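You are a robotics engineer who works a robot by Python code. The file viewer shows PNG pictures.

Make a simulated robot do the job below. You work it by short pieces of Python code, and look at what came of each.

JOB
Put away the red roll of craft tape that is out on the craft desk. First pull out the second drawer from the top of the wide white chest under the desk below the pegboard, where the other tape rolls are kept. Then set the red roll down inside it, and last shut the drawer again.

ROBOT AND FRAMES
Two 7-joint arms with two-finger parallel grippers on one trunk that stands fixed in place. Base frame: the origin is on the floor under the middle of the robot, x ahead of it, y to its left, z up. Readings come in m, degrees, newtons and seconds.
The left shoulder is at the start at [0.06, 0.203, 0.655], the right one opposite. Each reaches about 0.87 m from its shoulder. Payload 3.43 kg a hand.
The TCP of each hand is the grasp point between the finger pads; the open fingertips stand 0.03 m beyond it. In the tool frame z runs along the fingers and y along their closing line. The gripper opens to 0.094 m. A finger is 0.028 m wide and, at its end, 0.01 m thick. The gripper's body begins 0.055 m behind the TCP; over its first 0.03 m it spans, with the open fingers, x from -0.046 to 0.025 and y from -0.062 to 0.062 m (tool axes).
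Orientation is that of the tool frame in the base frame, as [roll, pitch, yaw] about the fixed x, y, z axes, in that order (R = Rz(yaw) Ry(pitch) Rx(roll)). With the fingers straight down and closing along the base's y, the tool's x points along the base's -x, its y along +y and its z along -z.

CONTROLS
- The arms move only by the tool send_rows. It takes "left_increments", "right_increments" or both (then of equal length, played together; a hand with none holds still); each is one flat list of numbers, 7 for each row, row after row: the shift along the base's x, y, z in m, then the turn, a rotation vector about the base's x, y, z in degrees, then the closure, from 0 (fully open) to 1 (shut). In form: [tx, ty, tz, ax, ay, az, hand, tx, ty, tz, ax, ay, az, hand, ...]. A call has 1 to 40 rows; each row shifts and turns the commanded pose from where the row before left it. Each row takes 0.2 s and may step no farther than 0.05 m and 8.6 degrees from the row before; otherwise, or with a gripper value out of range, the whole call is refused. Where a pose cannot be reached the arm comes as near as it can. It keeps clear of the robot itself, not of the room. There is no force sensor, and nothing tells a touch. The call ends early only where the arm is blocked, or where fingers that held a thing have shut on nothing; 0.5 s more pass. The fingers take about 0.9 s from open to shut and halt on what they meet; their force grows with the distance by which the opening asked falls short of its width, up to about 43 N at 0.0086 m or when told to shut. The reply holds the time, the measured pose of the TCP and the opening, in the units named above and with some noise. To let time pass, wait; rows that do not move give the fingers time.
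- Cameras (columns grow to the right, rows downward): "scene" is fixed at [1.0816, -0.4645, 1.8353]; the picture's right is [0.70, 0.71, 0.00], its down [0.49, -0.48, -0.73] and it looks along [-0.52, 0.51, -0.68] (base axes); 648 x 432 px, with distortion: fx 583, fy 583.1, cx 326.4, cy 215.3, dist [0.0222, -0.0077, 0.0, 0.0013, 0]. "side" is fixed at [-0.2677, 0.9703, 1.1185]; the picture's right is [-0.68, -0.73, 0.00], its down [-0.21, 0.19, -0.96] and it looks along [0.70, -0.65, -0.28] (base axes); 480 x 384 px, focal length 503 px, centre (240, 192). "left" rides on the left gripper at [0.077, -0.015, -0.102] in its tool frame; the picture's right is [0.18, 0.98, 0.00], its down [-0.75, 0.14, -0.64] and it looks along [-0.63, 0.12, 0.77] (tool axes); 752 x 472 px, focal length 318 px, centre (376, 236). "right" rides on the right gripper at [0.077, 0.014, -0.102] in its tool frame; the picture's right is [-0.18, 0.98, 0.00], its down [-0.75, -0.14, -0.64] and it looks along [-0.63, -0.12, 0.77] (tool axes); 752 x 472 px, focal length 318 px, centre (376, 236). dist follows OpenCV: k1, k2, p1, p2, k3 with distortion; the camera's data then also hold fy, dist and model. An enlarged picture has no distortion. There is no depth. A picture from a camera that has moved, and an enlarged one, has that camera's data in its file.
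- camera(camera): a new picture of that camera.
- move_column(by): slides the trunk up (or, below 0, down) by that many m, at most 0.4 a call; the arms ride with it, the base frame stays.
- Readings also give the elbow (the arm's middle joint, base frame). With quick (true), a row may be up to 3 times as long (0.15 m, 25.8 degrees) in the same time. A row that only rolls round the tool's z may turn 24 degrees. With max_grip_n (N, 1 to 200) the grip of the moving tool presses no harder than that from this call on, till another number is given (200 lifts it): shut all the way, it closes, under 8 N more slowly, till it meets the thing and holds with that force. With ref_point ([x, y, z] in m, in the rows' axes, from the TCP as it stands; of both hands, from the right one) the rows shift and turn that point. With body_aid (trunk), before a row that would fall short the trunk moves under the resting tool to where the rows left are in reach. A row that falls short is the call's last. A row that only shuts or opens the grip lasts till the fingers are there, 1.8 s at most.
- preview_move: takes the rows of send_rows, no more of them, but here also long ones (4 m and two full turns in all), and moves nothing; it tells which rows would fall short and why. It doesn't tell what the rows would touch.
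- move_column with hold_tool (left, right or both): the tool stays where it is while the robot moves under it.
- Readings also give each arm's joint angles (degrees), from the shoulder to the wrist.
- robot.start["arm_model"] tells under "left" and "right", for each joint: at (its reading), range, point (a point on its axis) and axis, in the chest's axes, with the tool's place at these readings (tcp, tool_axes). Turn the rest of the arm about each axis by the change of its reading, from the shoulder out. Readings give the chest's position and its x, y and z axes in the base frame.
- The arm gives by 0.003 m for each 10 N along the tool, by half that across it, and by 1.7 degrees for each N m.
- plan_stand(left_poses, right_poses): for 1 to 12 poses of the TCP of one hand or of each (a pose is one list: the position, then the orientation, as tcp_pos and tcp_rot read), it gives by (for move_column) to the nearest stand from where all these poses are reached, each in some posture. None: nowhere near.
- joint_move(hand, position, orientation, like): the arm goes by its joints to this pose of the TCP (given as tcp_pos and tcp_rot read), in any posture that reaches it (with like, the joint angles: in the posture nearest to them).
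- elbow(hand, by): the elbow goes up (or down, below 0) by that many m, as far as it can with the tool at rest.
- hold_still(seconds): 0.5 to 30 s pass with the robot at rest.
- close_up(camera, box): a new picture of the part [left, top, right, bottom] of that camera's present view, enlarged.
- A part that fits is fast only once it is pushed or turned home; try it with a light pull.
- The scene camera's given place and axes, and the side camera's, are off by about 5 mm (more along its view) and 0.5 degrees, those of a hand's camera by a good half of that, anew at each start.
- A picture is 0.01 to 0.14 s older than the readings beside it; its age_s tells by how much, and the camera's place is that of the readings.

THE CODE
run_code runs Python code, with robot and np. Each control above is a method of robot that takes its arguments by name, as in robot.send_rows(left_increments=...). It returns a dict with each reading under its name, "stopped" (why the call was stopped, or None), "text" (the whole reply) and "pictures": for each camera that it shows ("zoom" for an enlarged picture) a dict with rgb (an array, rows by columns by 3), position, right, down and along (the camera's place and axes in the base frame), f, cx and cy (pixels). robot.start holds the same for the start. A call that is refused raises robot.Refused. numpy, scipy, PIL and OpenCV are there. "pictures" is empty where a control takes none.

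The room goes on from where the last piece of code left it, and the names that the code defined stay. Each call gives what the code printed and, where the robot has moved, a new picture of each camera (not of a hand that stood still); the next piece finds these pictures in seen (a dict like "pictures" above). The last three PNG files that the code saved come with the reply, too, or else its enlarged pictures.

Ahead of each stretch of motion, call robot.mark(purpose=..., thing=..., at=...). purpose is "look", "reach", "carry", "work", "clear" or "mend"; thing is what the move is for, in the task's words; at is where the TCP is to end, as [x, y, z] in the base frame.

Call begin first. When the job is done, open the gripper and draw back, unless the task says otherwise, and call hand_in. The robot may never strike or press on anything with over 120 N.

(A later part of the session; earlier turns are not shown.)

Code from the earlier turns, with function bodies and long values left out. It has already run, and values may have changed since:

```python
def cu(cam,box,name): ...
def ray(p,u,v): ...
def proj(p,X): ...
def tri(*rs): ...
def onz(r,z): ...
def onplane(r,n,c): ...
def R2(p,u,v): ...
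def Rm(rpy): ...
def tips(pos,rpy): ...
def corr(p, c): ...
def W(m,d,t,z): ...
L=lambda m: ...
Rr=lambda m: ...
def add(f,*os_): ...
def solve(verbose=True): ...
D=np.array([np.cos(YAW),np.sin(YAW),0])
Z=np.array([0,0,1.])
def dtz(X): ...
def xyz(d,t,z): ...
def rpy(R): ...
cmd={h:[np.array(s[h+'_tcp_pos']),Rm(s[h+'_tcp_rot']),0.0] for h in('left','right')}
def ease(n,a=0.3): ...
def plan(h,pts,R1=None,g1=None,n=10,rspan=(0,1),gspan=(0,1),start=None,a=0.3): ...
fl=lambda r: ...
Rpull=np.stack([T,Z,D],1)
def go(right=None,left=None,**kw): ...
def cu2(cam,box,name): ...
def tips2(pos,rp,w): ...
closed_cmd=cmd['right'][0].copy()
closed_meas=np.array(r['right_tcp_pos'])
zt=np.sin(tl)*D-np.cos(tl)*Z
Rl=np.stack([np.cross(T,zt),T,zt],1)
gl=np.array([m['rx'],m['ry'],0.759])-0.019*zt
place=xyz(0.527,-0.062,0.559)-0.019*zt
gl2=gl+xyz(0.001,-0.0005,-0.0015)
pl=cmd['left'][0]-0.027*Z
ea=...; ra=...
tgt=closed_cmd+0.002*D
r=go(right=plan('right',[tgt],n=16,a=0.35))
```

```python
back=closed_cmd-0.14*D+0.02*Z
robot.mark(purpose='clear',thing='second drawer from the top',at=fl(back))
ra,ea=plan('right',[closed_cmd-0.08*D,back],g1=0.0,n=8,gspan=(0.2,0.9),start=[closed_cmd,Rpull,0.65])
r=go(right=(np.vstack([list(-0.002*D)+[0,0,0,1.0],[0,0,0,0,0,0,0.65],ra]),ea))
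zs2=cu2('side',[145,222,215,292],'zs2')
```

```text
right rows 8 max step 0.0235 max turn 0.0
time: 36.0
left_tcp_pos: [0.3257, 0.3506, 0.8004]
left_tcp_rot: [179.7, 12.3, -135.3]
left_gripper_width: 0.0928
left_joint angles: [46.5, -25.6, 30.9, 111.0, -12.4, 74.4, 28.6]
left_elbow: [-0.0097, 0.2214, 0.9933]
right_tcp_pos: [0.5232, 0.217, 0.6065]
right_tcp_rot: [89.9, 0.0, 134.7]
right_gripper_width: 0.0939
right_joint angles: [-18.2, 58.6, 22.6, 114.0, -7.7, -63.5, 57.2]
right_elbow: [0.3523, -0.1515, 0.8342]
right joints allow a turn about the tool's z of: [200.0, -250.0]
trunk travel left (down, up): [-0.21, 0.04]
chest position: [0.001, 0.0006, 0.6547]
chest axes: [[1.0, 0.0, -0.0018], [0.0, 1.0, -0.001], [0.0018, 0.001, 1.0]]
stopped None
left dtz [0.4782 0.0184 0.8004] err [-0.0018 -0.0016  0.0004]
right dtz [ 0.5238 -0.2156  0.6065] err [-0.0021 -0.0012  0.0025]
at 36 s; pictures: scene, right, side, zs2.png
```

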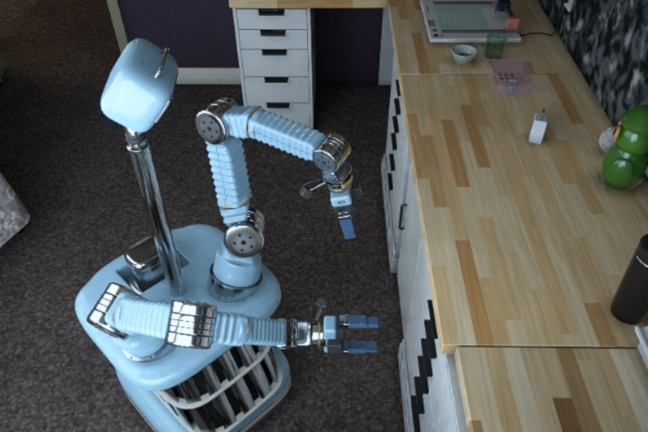

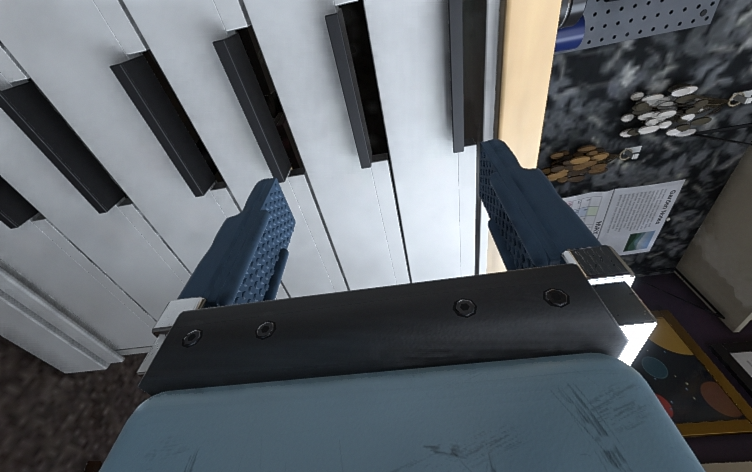

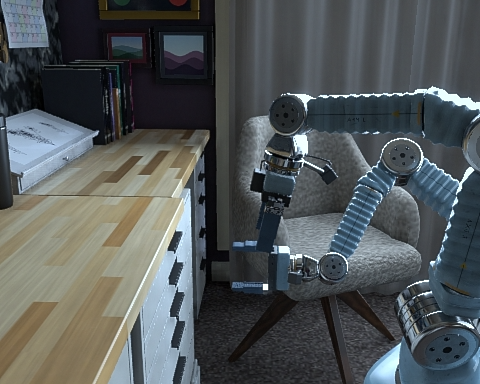

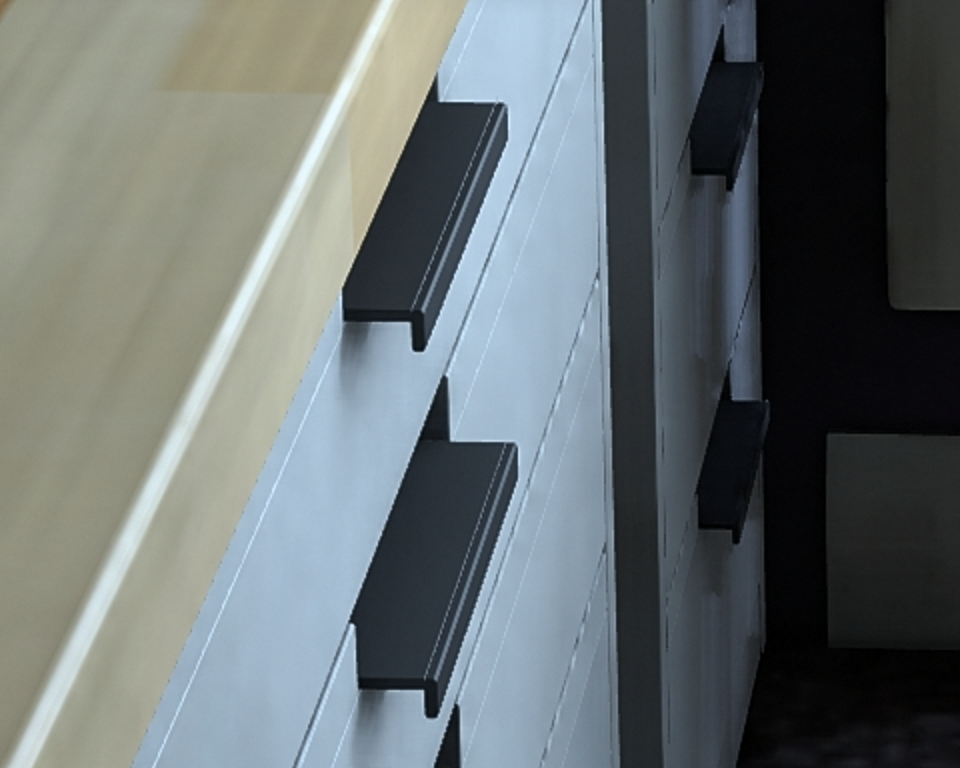

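Request:
hand_in()

```text
Handed in.
```

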